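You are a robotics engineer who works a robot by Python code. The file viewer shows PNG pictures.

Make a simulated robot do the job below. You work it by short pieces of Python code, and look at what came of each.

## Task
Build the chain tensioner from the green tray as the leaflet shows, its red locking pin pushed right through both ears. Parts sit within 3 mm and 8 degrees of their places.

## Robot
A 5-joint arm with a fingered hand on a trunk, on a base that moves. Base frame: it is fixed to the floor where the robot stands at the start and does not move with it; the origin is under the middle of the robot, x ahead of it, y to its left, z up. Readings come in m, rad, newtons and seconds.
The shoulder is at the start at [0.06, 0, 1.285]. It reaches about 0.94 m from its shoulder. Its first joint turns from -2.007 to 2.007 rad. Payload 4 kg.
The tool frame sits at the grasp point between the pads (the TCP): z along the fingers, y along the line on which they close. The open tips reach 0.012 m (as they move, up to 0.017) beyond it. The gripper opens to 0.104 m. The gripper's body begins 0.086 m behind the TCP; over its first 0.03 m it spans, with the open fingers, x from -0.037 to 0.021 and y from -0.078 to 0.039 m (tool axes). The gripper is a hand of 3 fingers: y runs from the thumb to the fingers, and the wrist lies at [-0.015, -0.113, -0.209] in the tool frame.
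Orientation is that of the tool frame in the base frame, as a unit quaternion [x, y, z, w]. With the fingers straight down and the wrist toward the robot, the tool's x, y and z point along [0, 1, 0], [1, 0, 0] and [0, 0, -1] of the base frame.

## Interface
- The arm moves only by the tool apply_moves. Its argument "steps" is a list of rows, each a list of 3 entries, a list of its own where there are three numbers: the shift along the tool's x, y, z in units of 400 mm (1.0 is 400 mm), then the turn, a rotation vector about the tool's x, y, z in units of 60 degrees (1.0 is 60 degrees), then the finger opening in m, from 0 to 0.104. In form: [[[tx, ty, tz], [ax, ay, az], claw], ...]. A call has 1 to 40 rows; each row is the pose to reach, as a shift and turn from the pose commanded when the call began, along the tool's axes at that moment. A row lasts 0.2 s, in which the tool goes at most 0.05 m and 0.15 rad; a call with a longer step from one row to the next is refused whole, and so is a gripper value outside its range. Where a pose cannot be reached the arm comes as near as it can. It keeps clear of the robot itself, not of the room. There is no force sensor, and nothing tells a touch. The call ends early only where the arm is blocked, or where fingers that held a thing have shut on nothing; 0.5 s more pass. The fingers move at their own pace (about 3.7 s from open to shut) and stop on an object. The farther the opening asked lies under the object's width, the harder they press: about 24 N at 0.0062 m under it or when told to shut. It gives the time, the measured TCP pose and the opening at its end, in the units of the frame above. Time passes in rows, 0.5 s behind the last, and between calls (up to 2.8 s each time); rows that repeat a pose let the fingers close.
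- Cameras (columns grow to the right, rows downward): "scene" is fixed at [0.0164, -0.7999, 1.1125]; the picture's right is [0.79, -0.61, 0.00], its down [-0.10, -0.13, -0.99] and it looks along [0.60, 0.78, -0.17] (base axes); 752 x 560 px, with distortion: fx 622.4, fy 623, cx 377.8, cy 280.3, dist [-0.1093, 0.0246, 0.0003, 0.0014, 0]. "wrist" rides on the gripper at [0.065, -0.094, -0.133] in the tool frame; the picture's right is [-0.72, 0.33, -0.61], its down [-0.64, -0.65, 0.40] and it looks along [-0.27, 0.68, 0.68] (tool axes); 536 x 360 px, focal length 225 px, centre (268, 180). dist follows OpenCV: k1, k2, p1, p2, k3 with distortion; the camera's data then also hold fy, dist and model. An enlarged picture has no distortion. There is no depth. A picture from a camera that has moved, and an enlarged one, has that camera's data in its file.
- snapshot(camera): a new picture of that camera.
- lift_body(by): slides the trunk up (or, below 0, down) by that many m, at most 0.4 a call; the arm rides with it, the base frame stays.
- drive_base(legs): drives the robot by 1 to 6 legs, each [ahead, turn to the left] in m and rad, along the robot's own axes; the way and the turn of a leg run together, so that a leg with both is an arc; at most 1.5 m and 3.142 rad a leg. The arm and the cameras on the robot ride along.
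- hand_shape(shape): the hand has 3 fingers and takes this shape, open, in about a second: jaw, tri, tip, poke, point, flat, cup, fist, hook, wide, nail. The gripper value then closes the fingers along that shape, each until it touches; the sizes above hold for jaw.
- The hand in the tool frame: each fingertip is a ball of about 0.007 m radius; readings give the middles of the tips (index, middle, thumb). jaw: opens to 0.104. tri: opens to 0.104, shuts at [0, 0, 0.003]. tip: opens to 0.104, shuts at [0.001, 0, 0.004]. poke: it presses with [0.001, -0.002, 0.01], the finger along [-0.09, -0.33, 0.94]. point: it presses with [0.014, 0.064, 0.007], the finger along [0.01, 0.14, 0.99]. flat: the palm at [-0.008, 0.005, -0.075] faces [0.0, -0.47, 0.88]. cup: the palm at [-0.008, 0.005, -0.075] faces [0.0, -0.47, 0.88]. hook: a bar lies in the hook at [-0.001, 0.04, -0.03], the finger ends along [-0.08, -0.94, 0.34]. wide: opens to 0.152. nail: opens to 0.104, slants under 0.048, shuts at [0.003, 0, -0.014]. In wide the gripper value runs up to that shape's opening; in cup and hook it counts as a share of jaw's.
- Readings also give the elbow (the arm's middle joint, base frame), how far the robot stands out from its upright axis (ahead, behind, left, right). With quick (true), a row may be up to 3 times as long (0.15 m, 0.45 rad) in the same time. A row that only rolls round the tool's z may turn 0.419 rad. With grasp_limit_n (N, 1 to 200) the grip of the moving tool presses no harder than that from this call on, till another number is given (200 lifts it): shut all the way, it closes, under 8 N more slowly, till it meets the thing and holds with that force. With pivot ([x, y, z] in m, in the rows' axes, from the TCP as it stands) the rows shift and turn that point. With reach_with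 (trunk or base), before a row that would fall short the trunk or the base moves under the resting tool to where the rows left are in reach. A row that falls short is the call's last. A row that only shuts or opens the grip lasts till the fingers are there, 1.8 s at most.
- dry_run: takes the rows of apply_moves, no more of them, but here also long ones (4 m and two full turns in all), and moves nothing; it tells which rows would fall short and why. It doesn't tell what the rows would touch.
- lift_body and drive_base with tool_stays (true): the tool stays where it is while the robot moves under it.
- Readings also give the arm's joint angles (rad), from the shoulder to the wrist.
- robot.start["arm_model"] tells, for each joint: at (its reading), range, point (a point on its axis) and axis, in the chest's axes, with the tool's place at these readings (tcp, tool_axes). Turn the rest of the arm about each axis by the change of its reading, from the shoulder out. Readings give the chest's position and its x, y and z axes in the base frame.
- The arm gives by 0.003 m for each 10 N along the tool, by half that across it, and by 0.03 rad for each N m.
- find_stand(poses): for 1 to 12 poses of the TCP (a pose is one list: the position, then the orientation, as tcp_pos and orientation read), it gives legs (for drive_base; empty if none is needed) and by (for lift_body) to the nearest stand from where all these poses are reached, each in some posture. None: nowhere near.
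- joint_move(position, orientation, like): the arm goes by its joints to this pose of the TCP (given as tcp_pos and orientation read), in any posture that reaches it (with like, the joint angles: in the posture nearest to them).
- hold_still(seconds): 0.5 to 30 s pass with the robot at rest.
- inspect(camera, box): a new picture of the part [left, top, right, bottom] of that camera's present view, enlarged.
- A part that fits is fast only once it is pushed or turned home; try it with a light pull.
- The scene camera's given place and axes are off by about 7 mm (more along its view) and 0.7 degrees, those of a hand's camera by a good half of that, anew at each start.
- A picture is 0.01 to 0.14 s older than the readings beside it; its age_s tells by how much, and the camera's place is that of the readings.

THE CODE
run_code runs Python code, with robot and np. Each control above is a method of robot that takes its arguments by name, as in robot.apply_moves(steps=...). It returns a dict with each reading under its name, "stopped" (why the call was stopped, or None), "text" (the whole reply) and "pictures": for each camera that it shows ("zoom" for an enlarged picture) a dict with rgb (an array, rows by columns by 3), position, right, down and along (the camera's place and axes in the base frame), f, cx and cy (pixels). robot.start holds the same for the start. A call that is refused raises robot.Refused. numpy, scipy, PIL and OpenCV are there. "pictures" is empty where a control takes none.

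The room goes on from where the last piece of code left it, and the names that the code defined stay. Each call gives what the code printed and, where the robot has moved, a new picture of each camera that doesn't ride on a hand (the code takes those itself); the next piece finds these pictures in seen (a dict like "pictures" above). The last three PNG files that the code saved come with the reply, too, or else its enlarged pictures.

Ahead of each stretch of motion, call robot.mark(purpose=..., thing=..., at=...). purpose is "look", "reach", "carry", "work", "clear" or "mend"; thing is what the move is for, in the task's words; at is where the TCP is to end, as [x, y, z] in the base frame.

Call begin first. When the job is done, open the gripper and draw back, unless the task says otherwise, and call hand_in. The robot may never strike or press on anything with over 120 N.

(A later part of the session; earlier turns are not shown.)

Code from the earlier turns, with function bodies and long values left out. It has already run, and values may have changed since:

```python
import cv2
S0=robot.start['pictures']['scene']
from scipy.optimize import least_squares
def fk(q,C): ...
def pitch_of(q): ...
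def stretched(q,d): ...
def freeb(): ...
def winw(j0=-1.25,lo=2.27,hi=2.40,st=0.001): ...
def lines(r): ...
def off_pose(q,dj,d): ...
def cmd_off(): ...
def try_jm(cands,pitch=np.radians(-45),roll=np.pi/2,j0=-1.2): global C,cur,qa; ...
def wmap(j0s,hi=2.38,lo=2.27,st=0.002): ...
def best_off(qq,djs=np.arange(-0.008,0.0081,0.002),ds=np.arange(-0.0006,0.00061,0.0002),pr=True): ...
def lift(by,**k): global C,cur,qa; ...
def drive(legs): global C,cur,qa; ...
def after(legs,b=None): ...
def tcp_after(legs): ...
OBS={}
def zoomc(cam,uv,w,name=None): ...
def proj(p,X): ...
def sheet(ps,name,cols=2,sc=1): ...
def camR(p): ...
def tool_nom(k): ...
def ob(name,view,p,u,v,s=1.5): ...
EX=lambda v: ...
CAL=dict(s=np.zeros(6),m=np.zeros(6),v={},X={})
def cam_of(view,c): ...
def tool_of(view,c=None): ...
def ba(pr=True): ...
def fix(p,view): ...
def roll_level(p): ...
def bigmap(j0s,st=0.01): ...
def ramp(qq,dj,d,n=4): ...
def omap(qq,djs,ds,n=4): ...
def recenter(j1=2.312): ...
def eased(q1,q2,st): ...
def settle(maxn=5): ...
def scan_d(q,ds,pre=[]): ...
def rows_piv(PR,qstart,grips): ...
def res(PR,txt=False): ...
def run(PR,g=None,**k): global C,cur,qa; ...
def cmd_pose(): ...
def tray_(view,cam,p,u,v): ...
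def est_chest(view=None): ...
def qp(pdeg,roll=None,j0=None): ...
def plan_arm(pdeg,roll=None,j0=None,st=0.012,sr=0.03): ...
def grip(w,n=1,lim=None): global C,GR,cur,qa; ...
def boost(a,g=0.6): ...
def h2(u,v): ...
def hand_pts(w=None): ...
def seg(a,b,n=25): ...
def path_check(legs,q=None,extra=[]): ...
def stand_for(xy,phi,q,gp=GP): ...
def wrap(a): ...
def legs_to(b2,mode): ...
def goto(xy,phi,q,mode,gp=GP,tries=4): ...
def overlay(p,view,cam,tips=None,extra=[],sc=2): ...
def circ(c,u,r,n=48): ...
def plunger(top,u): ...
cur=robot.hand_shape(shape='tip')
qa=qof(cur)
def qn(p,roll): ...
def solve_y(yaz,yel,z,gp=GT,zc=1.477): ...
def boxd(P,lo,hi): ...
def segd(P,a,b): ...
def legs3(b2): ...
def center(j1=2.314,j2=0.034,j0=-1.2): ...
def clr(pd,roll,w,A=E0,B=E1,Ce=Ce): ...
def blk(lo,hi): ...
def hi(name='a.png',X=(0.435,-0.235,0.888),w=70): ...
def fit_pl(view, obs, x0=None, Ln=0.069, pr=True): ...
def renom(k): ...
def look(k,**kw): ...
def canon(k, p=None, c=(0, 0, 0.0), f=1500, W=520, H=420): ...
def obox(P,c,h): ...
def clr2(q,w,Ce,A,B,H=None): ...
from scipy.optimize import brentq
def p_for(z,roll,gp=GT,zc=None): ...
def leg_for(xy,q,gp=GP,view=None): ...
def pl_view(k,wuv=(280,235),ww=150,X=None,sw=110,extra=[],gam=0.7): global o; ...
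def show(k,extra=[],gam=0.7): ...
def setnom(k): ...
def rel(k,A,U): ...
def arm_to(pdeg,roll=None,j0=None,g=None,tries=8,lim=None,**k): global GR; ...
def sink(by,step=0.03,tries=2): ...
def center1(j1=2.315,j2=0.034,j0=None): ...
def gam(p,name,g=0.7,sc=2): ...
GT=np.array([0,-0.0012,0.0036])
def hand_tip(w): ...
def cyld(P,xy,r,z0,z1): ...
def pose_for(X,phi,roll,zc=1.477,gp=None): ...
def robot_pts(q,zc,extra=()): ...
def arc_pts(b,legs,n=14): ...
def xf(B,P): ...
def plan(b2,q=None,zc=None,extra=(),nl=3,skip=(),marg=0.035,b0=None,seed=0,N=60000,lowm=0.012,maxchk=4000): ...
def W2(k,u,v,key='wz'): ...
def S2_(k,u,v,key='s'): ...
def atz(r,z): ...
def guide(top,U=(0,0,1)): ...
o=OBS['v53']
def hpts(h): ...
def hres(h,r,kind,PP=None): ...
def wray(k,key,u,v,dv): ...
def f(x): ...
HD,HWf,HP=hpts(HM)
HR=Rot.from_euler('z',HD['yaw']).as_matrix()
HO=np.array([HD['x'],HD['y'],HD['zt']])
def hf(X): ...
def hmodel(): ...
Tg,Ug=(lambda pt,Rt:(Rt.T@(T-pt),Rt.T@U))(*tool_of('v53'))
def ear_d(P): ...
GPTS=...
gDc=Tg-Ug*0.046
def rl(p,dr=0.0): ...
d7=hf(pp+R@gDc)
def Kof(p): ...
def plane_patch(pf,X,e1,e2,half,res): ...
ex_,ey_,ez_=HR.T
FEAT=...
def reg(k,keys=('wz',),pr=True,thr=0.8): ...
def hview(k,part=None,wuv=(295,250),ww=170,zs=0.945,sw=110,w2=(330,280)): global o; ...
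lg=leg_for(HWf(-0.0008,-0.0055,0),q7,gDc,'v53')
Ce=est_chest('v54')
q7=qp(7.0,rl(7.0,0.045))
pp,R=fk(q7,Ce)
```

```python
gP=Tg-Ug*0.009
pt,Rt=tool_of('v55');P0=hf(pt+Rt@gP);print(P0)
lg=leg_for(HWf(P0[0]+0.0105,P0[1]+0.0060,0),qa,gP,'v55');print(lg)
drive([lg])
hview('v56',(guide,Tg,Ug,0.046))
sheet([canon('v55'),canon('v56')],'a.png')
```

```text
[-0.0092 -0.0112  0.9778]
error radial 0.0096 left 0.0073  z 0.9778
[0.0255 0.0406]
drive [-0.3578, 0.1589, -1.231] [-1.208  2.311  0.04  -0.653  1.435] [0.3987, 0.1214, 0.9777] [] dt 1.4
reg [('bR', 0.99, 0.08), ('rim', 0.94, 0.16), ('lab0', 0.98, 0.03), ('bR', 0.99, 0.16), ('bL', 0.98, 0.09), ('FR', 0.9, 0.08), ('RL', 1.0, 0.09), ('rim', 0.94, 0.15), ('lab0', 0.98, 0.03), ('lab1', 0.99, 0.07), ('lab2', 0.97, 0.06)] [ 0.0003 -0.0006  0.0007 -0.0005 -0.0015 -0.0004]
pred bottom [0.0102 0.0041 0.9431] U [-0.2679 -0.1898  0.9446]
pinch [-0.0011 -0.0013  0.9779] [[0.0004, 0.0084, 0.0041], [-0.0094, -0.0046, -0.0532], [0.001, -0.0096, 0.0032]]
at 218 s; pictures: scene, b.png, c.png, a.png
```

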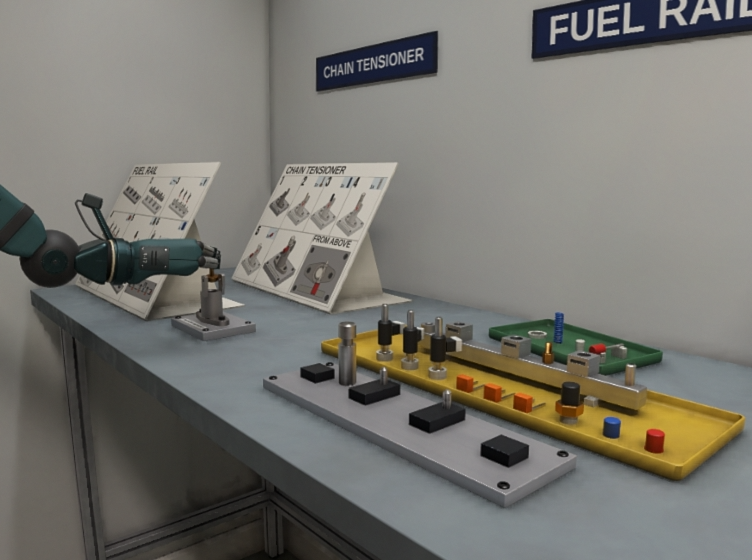

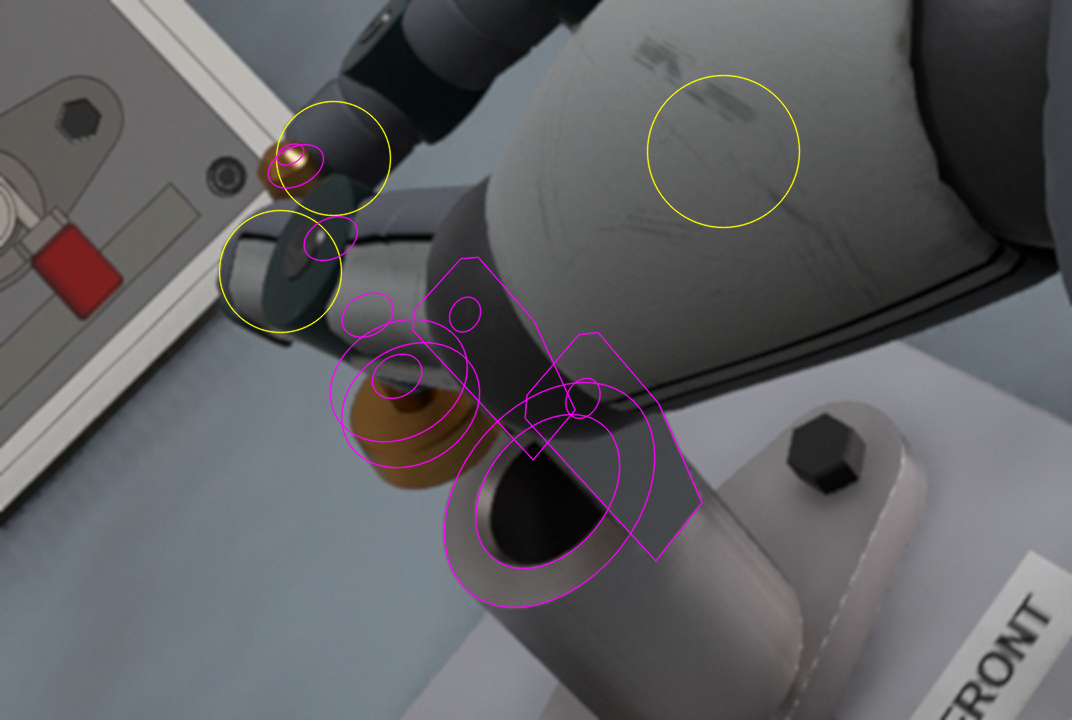

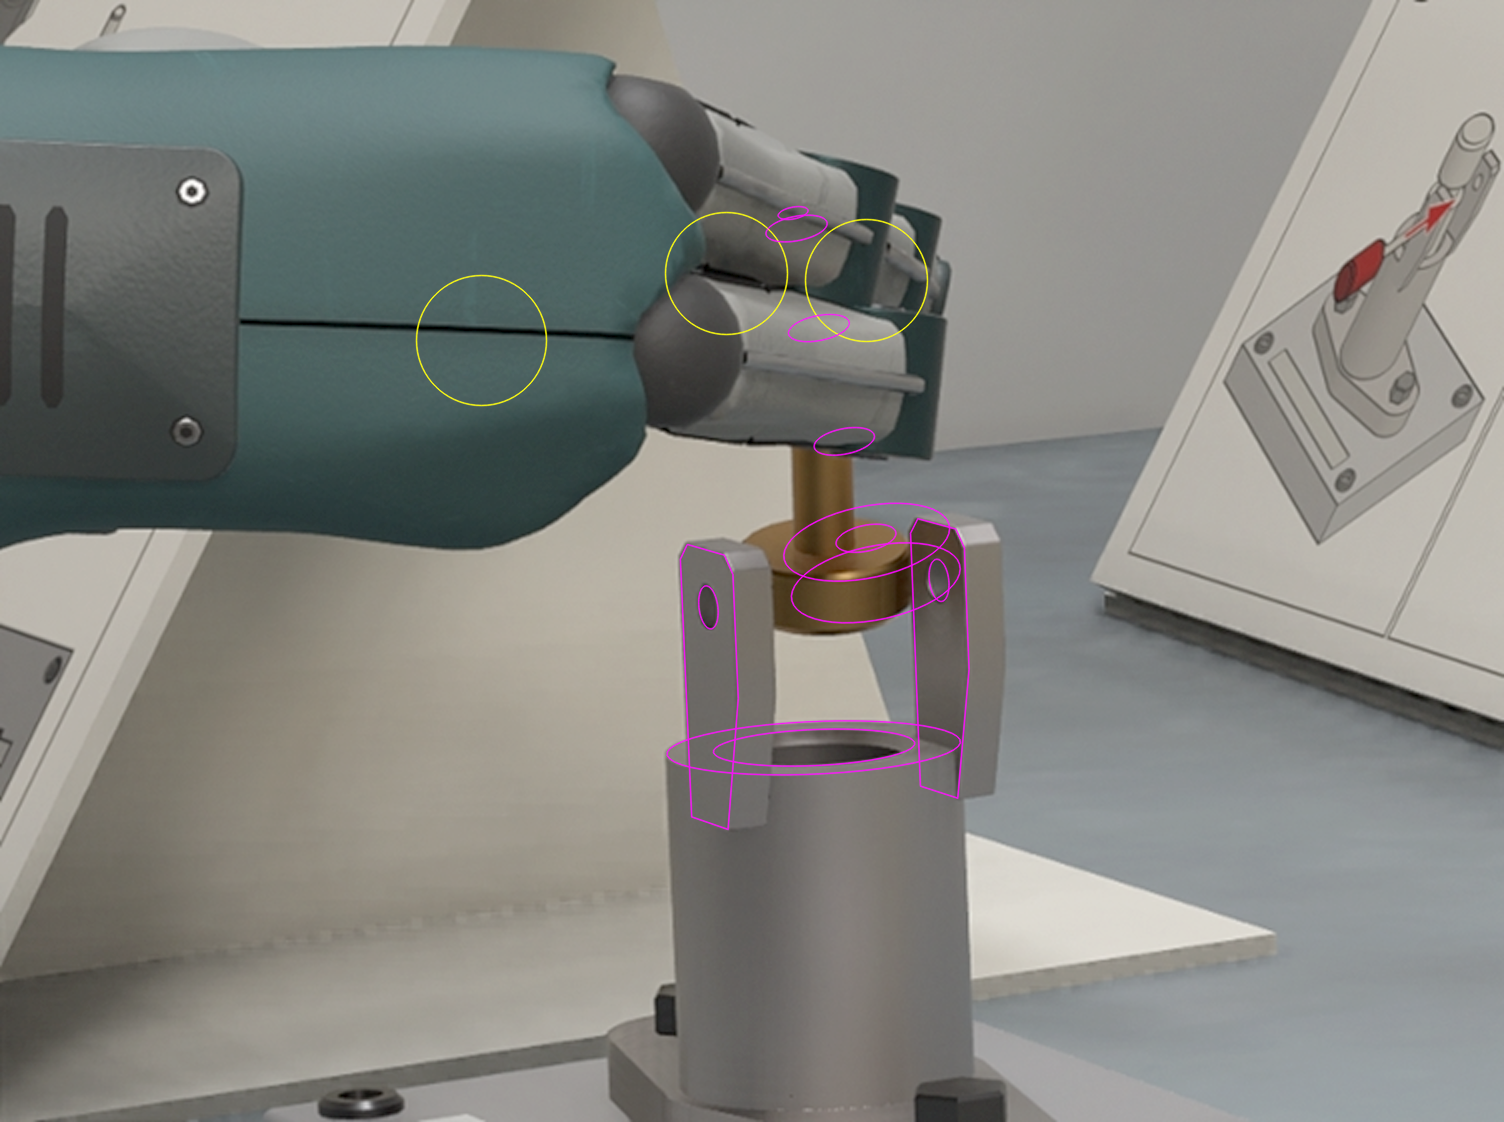

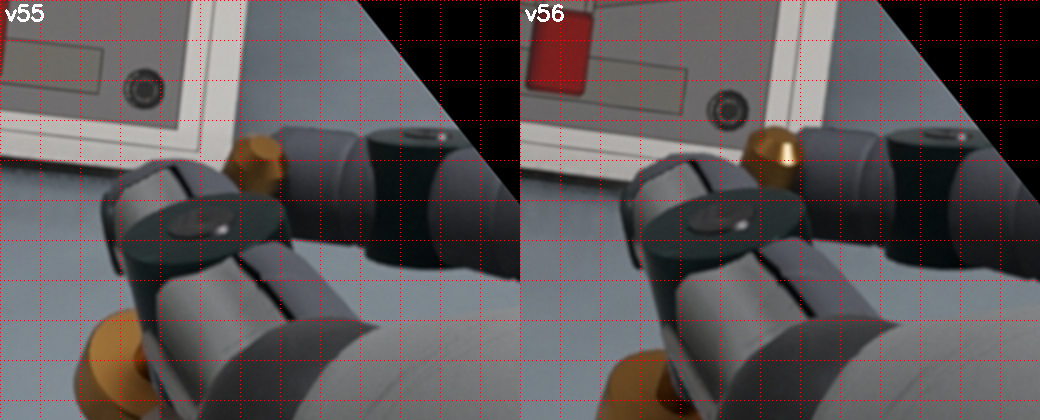

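```python
o=OBS['v56'];o['wz0']=o['wz'];o['wz']=zoomc('wrist',(278,250),125);gam(o['wz'],'b.png',0.6);gam(o['s'],'c.png',0.6)
```

```text
at 218 s; pictures: b.png, c.png
```

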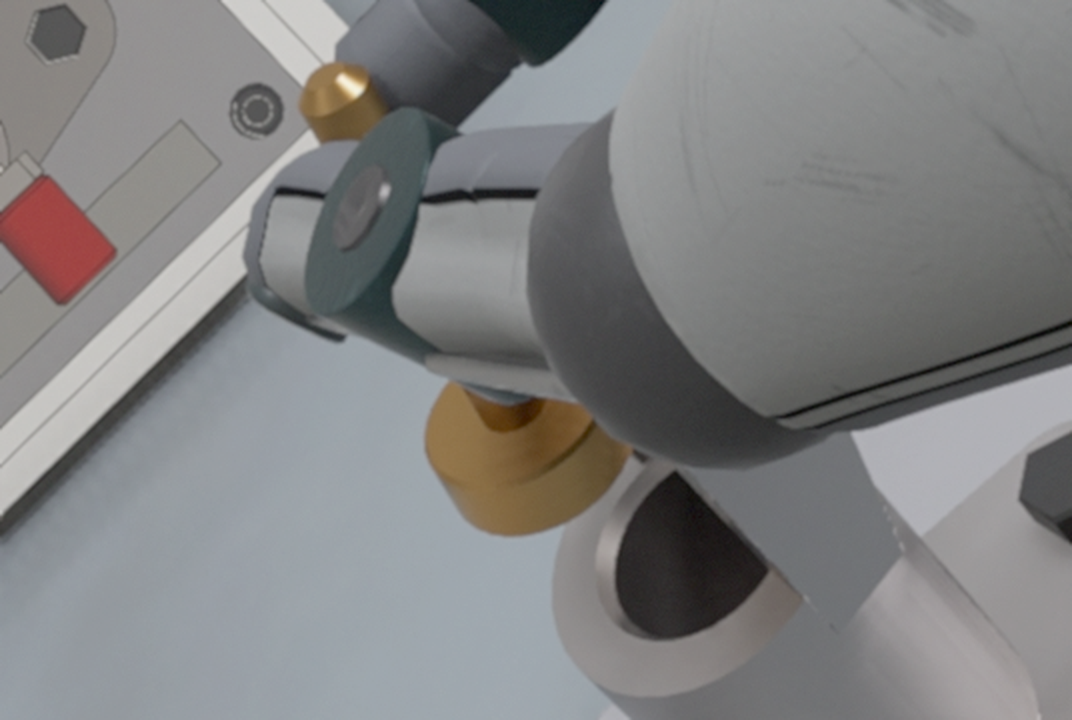

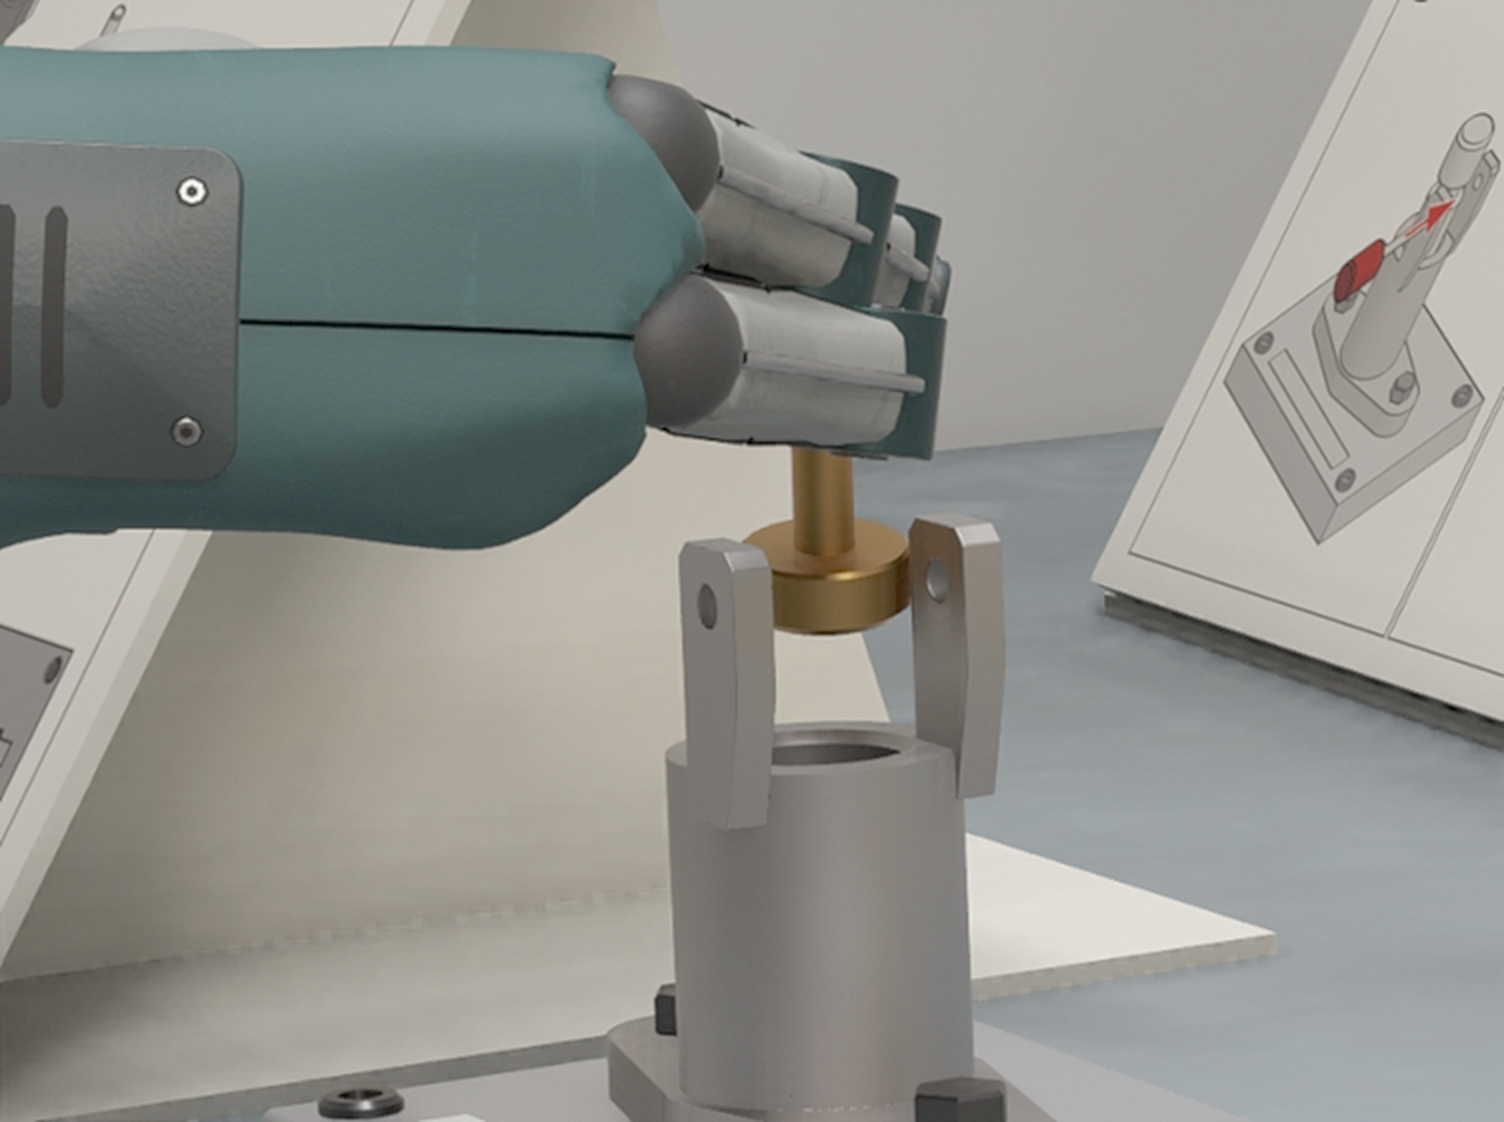

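```python
def guide(top,U=(0,0,1)):
    top=np.array(top);U=np.array(U,float);return [circ(top-U*h,U,r) for h,r in ((0,0.0017),(0.003,0.0035),(0.042,0.0035),(0.0425,0.0098),(0.049,0.0098))]
T,U=fit_pl('v56',[('w',331,77,'c',0,0),('w',304,118,'s',0,0.0035),('w',380,96,'s',0,0.0035),('w',426,440,'r',0.0425,0.0098),('w',490,490,'r',0.0425,0.0098),('w',442,395,'r',0.0425,0.0098),('w',560,467,'r',0.0425,0.0098),('w',515,536,'r',0.049,0.0098),('w',580,515,'r',0.049,0.0098),('w',480,530,'r',0.049,0.0098),('w',620,470,'r',0.049,0.0098),('w',447,491,'s',0,0.0098),('w',503,432,'r',0.042,0.0035),
 ('s',791,455,'s',0,0.0035),('s',852,462,'s',0,0.0035),('s',794,545,'s',0,0.0035),('s',855,545,'s',0,0.0035),('s',911,595,'s',0,0.0098),('s',824,547,'c',0.042,0),('s',826,635,'r',0.050,0.009),('s',826,577,'r',0.0425,0.0098)],[0.40,0.125,0.987,0,0],Ln=0.05)
Tg,Ug=(lambda pt,Rt:(Rt.T@(T-pt),Rt.T@U))(*tool_of('v56'))
print('bottom',hf(T-U*0.05),'U',U@HR,'ang',np.degrees(np.arctan2(-Ug[2],Ug[0])))
show('v56',guide(T,U)+hmodel())
def hold_q(Tt,Ut,Ln,view,z=None):
    Ce=est_chest(view);pt,Rt=tool_of(view);dR=Rt@fk(qa,Ce)[1].T
    def g(p,r,j0=None):
        pp,R=fk(qp(p,r,j0),Ce);R=dR@R;return hf(pp+R@(Tt-Ut*Ln)),(R@Ut)@HR
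    s=least_squares(lambda x:g(*x)[1][:2],[np.degrees(pitch_of(qa)),qa[4]]);print('plumb at',s.x,g(*s.x))
    return g,s.x
g_,x_=hold_q(Tg,Ug,0.05,'v56')
```

```text
res [-0.1   0.33 -0.23  0.04 -0.25  0.05  0.08  0.23  0.17  0.09  0.08  0.07  0.35  0.09  0.06 -0.17  0.07 -0.02 -0.01 -0.14 -0.18  0.09  0.06  0.13  0.24]
top [0.4019 0.1212 0.9867] bottom [0.4059 0.1304 0.9377] az -113.5 el 78.4 lowest 0.9358341385553134
tool: top [0.0085 0.0021 0.0016] axis [ 0.9285  0.1333 -0.3467]
  tip along -0.0076 off 0.0005 side 0.0073
  tip along -0.0091 off 0.0011 side -0.0106
bottom [0.0048 0.0048 0.9377] U [-0.0921 -0.1782  0.9797] ang 20.47603503671119
plumb at [11.4798  1.2443] (array([-0.0025, -0.001 ,  0.912 ]), array([-0.,  0.,  1.]))
at 218 s; pictures: b.png, c.png
```

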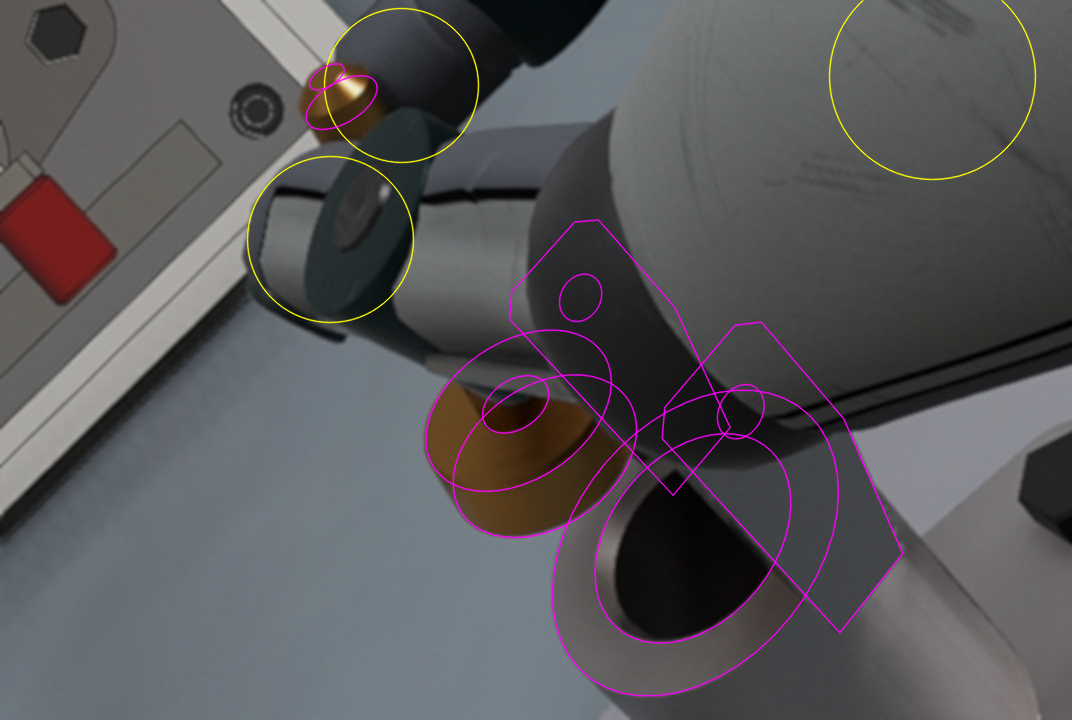

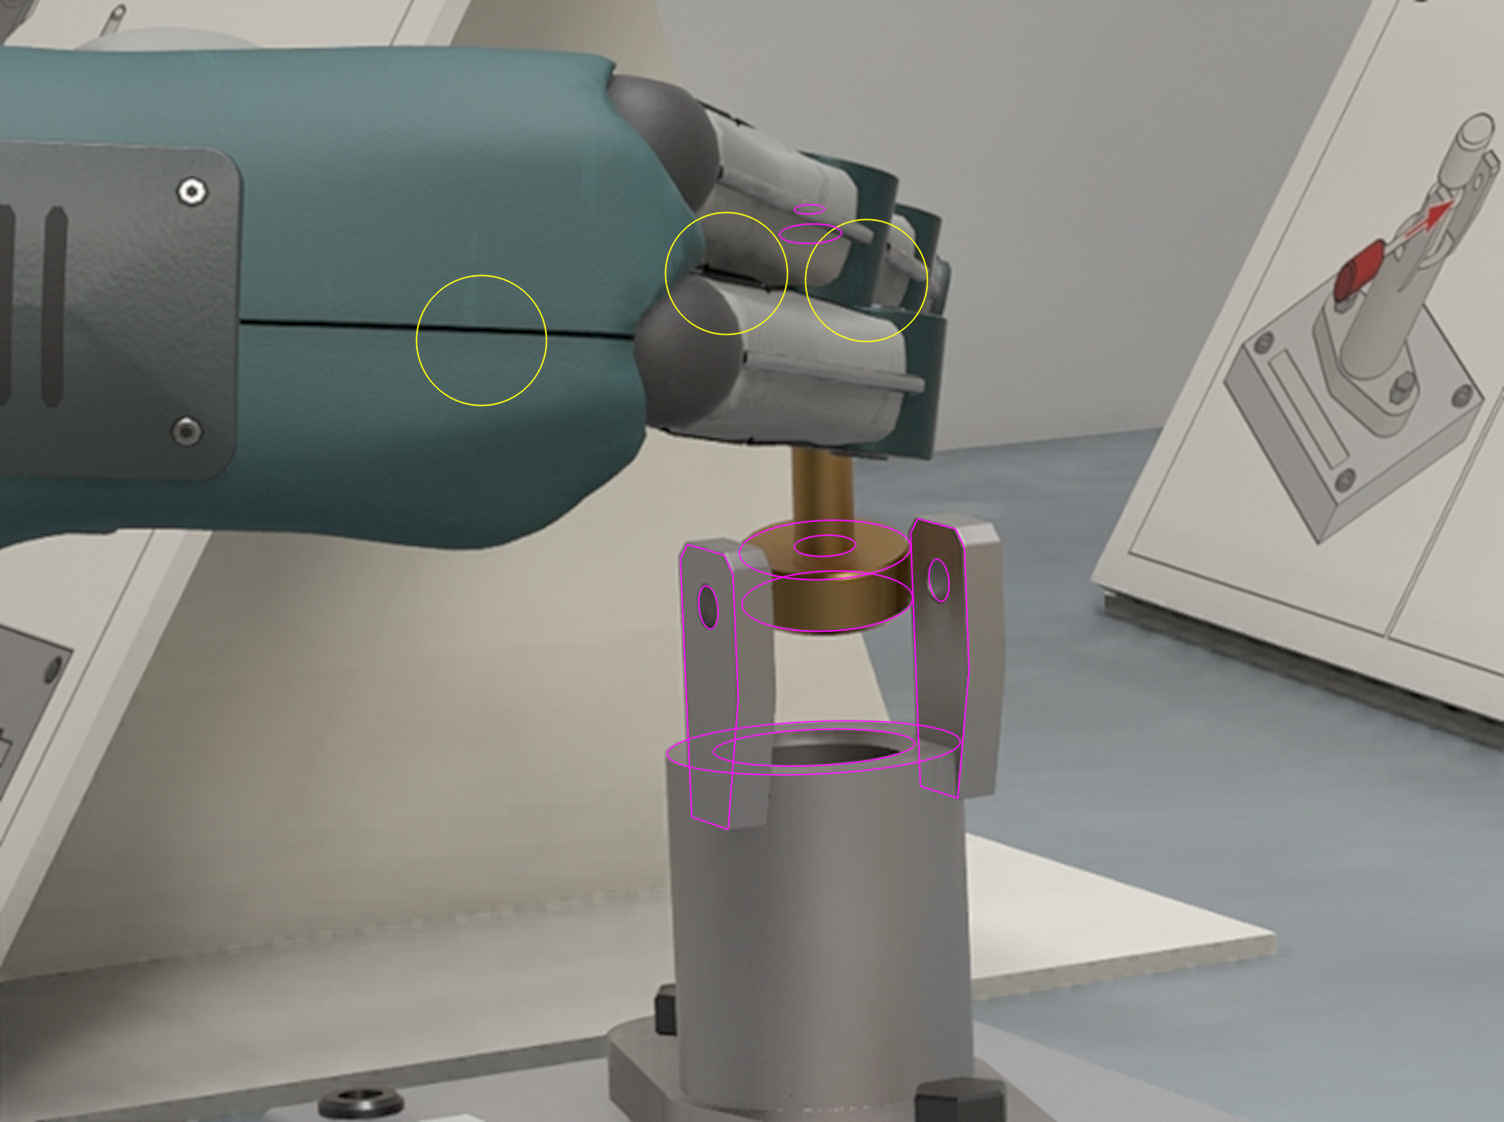

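```python
def tabz(Tt,Ut,Ln,view,z,rolls):
    g,_=hold_q(Tt,Ut,Ln,view)
    for r in rolls:
        p=brentq(lambda p:g(p,r)[0][2]-z,-20,30);b,u=g(p,r);print('  r %.2f p %.2f'%(r,p),b,u,'tilt %.1f'%np.degrees(np.arccos(u[2])))
tabz(Tg,Ug,0.05,'v56',0.9235,np.arange(1.1,1.45,0.05))
U2=Ug.copy();U2[1]=0.05;U2/=np.linalg.norm(U2);T2=Tg-Ug*0.0085+U2*0.0085
tabz(T2,U2,0.05,'v56',0.9235,np.arange(1.1,1.45,0.05))
```

```text
plumb at [11.4798  1.2443] (array([-0.0025, -0.001 ,  0.912 ]), array([-0.,  0.,  1.]))
  r 1.10 p 7.43 [ 0.0017 -0.0072  0.9235] [-0.0586  0.147   0.9874] tilt 9.1
  r 1.15 p 7.85 [ 0.0016 -0.0051  0.9235] [-0.0551  0.0977  0.9937] tilt 6.4
  r 1.20 p 8.30 [ 0.0015 -0.003   0.9235] [-0.0514  0.0483  0.9975] tilt 4.0
  r 1.25 p 8.77 [ 0.0014 -0.0011  0.9235] [-0.0476 -0.0013  0.9989] tilt 2.7
  r 1.30 p 9.26 [0.0012 0.0008 0.9235] [-0.0438 -0.0508  0.9977] tilt 3.8
  r 1.35 p 9.77 [0.0011 0.0025 0.9235] [-0.0401 -0.1002  0.9942] tilt 6.2
  r 1.40 p 10.30 [0.0009 0.0041 0.9235] [-0.0365 -0.1494  0.9881] tilt 8.8
plumb at [14.538   1.3098] (array([-0.0046, -0.0011,  0.9021]), array([-0.,  0.,  1.]))
  r 1.10 p 7.59 [ 0.0036 -0.0099  0.9235] [-0.1046  0.2123  0.9716] tilt 13.7
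  r 1.15 p 7.98 [ 0.0035 -0.0078  0.9235] [-0.1012  0.1641  0.9812] tilt 11.1
  r 1.20 p 8.39 [ 0.0034 -0.0058  0.9235] [-0.0977  0.1156  0.9885] tilt 8.7
  r 1.25 p 8.82 [ 0.0033 -0.0039  0.9235] [-0.0941  0.0668  0.9933] tilt 6.6
  r 1.30 p 9.28 [ 0.0031 -0.0021  0.9235] [-0.0904  0.0179  0.9957] tilt 5.3
  r 1.35 p 9.76 [ 0.003  -0.0004  0.9235] [-0.0867 -0.0311  0.9957] tilt 5.3
  r 1.40 p 10.25 [0.0029 0.0012 0.9235] [-0.0832 -0.0799  0.9933] tilt 6.6
at 218 s; pictures: none, as the robot has not moved
```

```python
print(g_(8.6,1.30))
arm_to(8.6,1.30,st=0.005,sr=0.02)
hview('v57',(guide,Tg,Ug,0.05),wuv=(278,250),ww=125)
```

```text
(array([0.0021, 0.0007, 0.9263]), array([-0.0553, -0.0498,  0.9972]))
  rows 7 ok dj -0.001..0.008 bad 0 want -0.0001 use 0.0020 d -0.00019
[-1.208  2.311  0.044 -0.632  1.306] pitch 8.7 [0.3967, 0.1216, 0.9662] 0.0006 []
reg [('bR', 0.98, 0.14), ('bR', 0.99, 0.14), ('bL', 0.99, 0.06), ('FR', 0.99, 0.09), ('RL', 1.0, 0.07), ('lab0', 0.98, 0.06), ('lab1', 0.99, 0.07), ('lab2', 0.97, 0.04)] [ 0.0002 -0.0012  0.001  -0.0015 -0.0013 -0.0009]
pred bottom [ 0.0014 -0.0005  0.9254] U [-0.0537 -0.0553  0.997 ]
pinch [-0.0029 -0.0016  0.9661] [[0.0004, 0.0084, 0.0041], [-0.0094, -0.0046, -0.0532], [0.001, -0.0096, 0.0032]]
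at 220 s; pictures: scene, a.png, b.png, c.png
```

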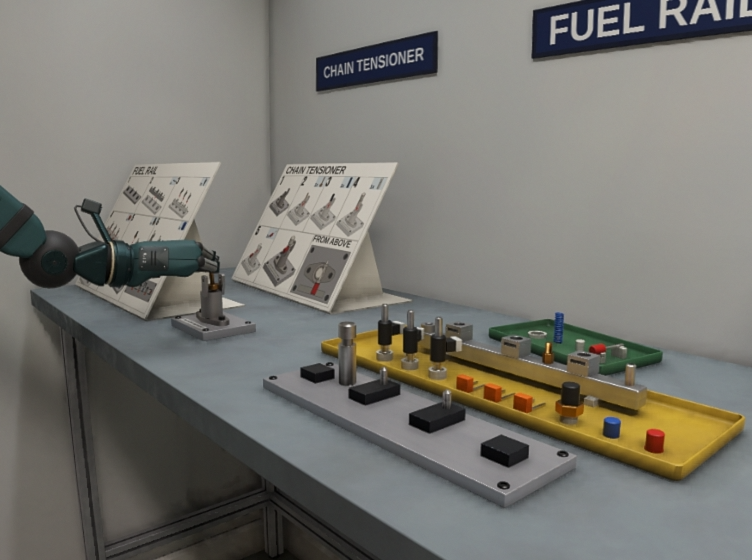

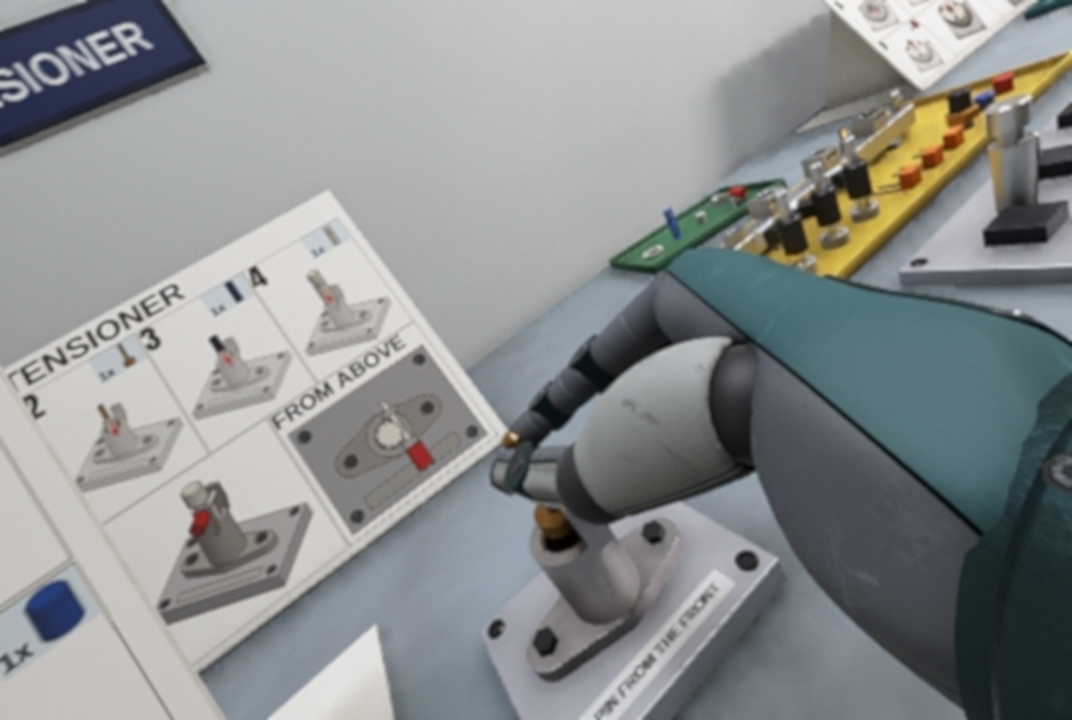

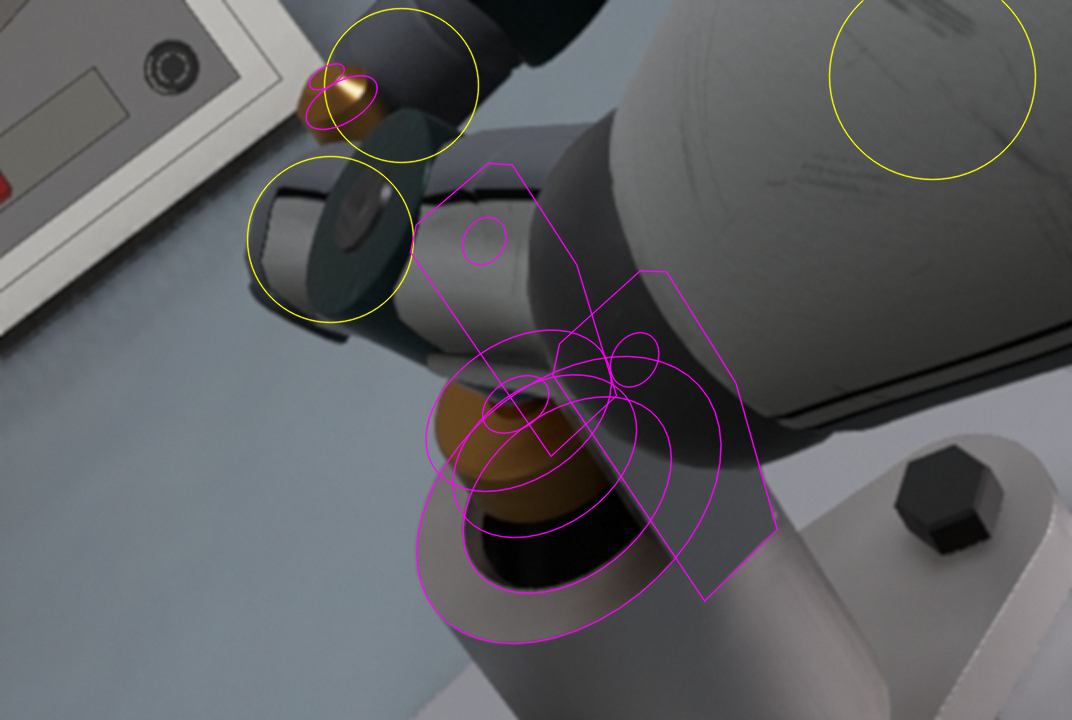

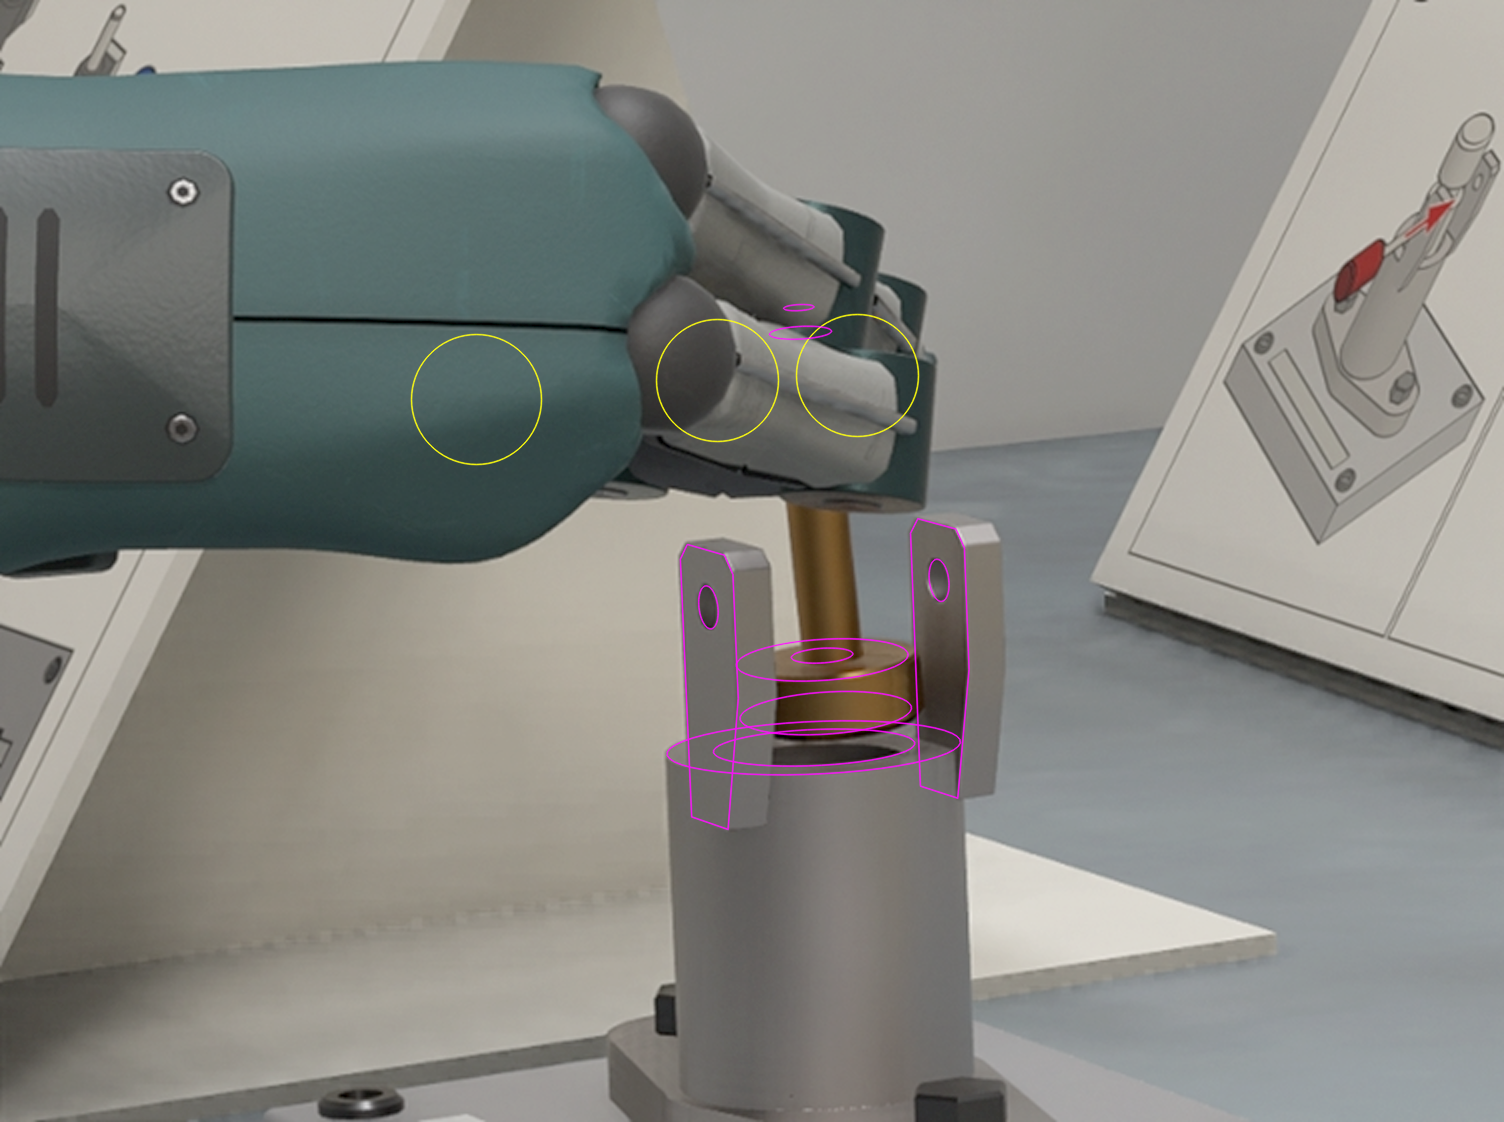

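```python
T,U=fit_pl('v57',[('w',330,78,'c',0,0),('w',303,119,'s',0,0.0035),('w',379,97,'s',0,0.0035),('w',436,430,'r',0.0425,0.0098),('w',448,390,'r',0.0425,0.0098),('w',500,481,'r',0.0425,0.0098),('w',550,468,'r',0.0425,0.0098),('w',530,523,'r',0.049,0.0098),('w',580,508,'r',0.049,0.0098),('w',495,518,'r',0.049,0.0098),
 ('s',787,510,'s',0,0.0035),('s',848,520,'s',0,0.0035),('s',803,650,'s',0,0.0035),('s',863,650,'s',0,0.0035),('s',833,655,'c',0.042,0),('s',830,740,'r',0.050,0.009)],[0.40,0.123,0.975,0,0],Ln=0.05)
Tg,Ug=(lambda pt,Rt:(Rt.T@(T-pt),Rt.T@U))(*tool_of('v57'))
print('bottom',hf(T-U*0.05),'U',U@HR,'ang',np.degrees(np.arctan2(-Ug[2],Ug[0])))
show('v57',guide(T,U)+hmodel()[:2])
tabz(Tg,Ug,0.05,'v57',0.9225,np.arange(1.2,1.45,0.05))
```

```text
res [-0.17  0.1  -0.35  0.03 -0.34  0.04  0.28  0.09  0.18  0.03  0.05  0.1  -0.12 -0.12 -0.23  0.03  0.24 -0.11 -0.05  0.15]
top [0.4002 0.1221 0.9751] bottom [0.4039 0.123  0.9252] az -166.5 el 85.6 lowest 0.9245151862808906
tool: top [0.0085 0.0018 0.0016] axis [ 0.9356  0.0865 -0.3424]
  tip along -0.0078 off 0.0004 side 0.0073
  tip along -0.0085 off 0.0010 side -0.0107
bottom [ 0.0023 -0.0023  0.9252] U [-0.0748 -0.0128  0.9971] ang 20.101751125074703
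plumb at [12.9209  1.2858] (array([-0.0039, -0.0025,  0.907 ]), array([ 0., -0.,  1.]))
  r 1.20 p 8.40 [ 0.0017 -0.0063  0.9225] [-0.0711  0.0906  0.9933] tilt 6.6
  r 1.25 p 8.85 [ 0.0016 -0.0043  0.9225] [-0.0675  0.0414  0.9969] tilt 4.5
  r 1.30 p 9.32 [ 0.0014 -0.0025  0.9225] [-0.0639 -0.0079  0.9979] tilt 3.7
  r 1.35 p 9.80 [ 0.0013 -0.0007  0.9225] [-0.0603 -0.0572  0.9965] tilt 4.8
  r 1.40 p 10.31 [0.0012 0.0009 0.9225] [-0.0569 -0.1063  0.9927] tilt 6.9
at 220 s; pictures: b.png, c.png
```

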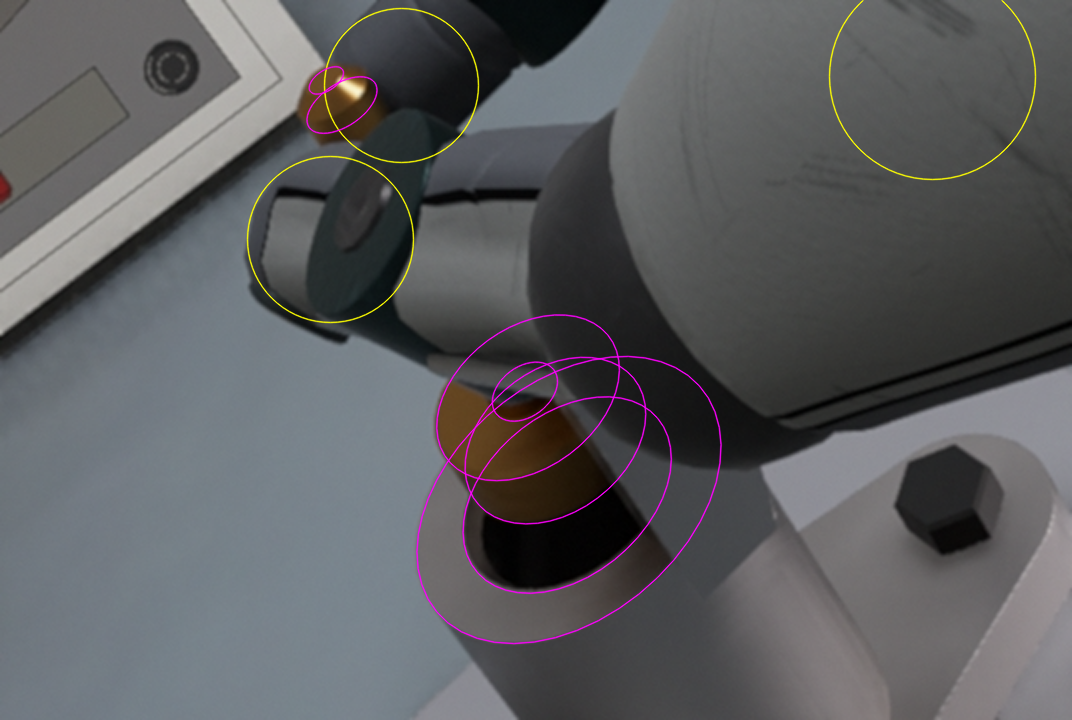

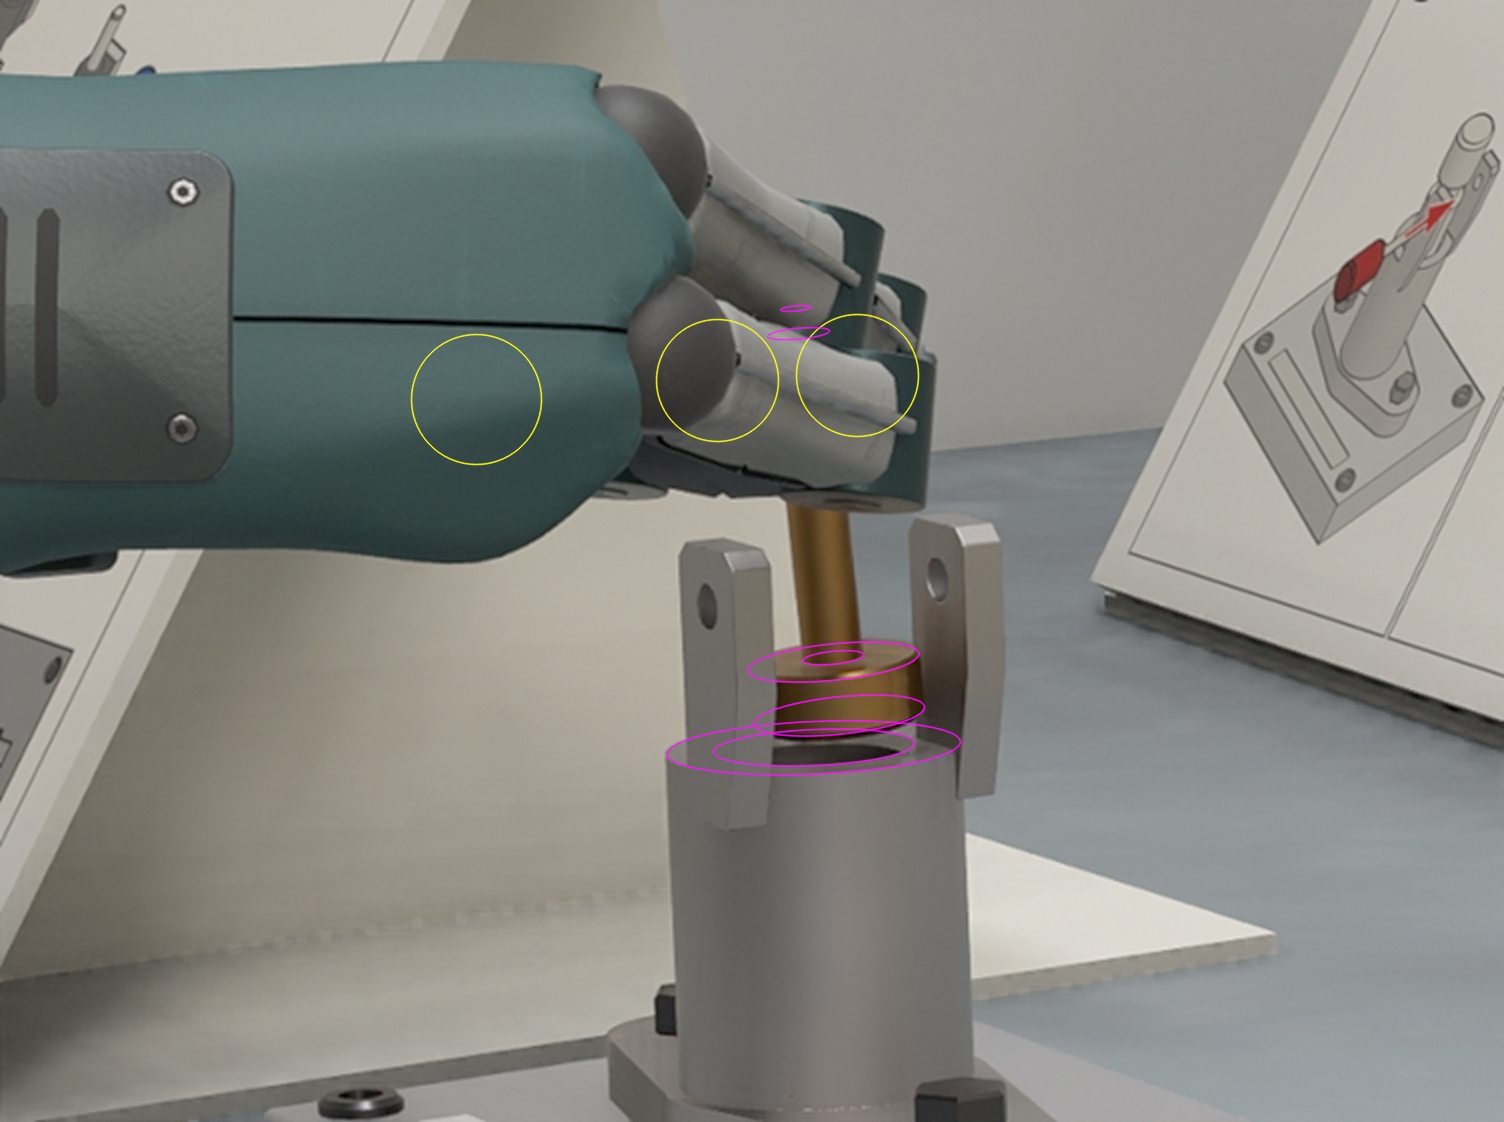

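```python
arm_to(8.9,1.30,j0=qa[0]-0.0034,st=0.004)
hview('v58',(guide,Tg,Ug,0.05),wuv=(278,250),ww=125)
```

```text
rows 2 ok dj -0.006..0.010 bad 0 want -0.0021 use -0.0021 d -0.00031
[-1.21   2.304  0.056 -0.637  1.293] pitch 8.7 [0.3979, 0.1221, 0.9655] 0.0006 []
reg [('bR', 0.97, 0.11), ('bR', 0.98, 0.11), ('bL', 0.98, 0.01), ('FR', 0.99, 0.11), ('RL', 1.0, 0.02), ('lab0', 0.97, 0.09), ('lab1', 0.98, 0.01), ('lab2', 0.97, 0.01)] [ 0.0005 -0.0006  0.0011 -0.0008 -0.0015 -0.0019]
pred bottom [ 0.0032 -0.0008  0.925 ] U [-0.0737 -0.0013  0.9973]
pinch [-0.0019  0.0005  0.9659] [[0.0004, 0.0084, 0.0041], [-0.0094, -0.0046, -0.0532], [0.001, -0.0096, 0.0032]]
at 221 s; pictures: scene, a.png, b.png, c.png
```

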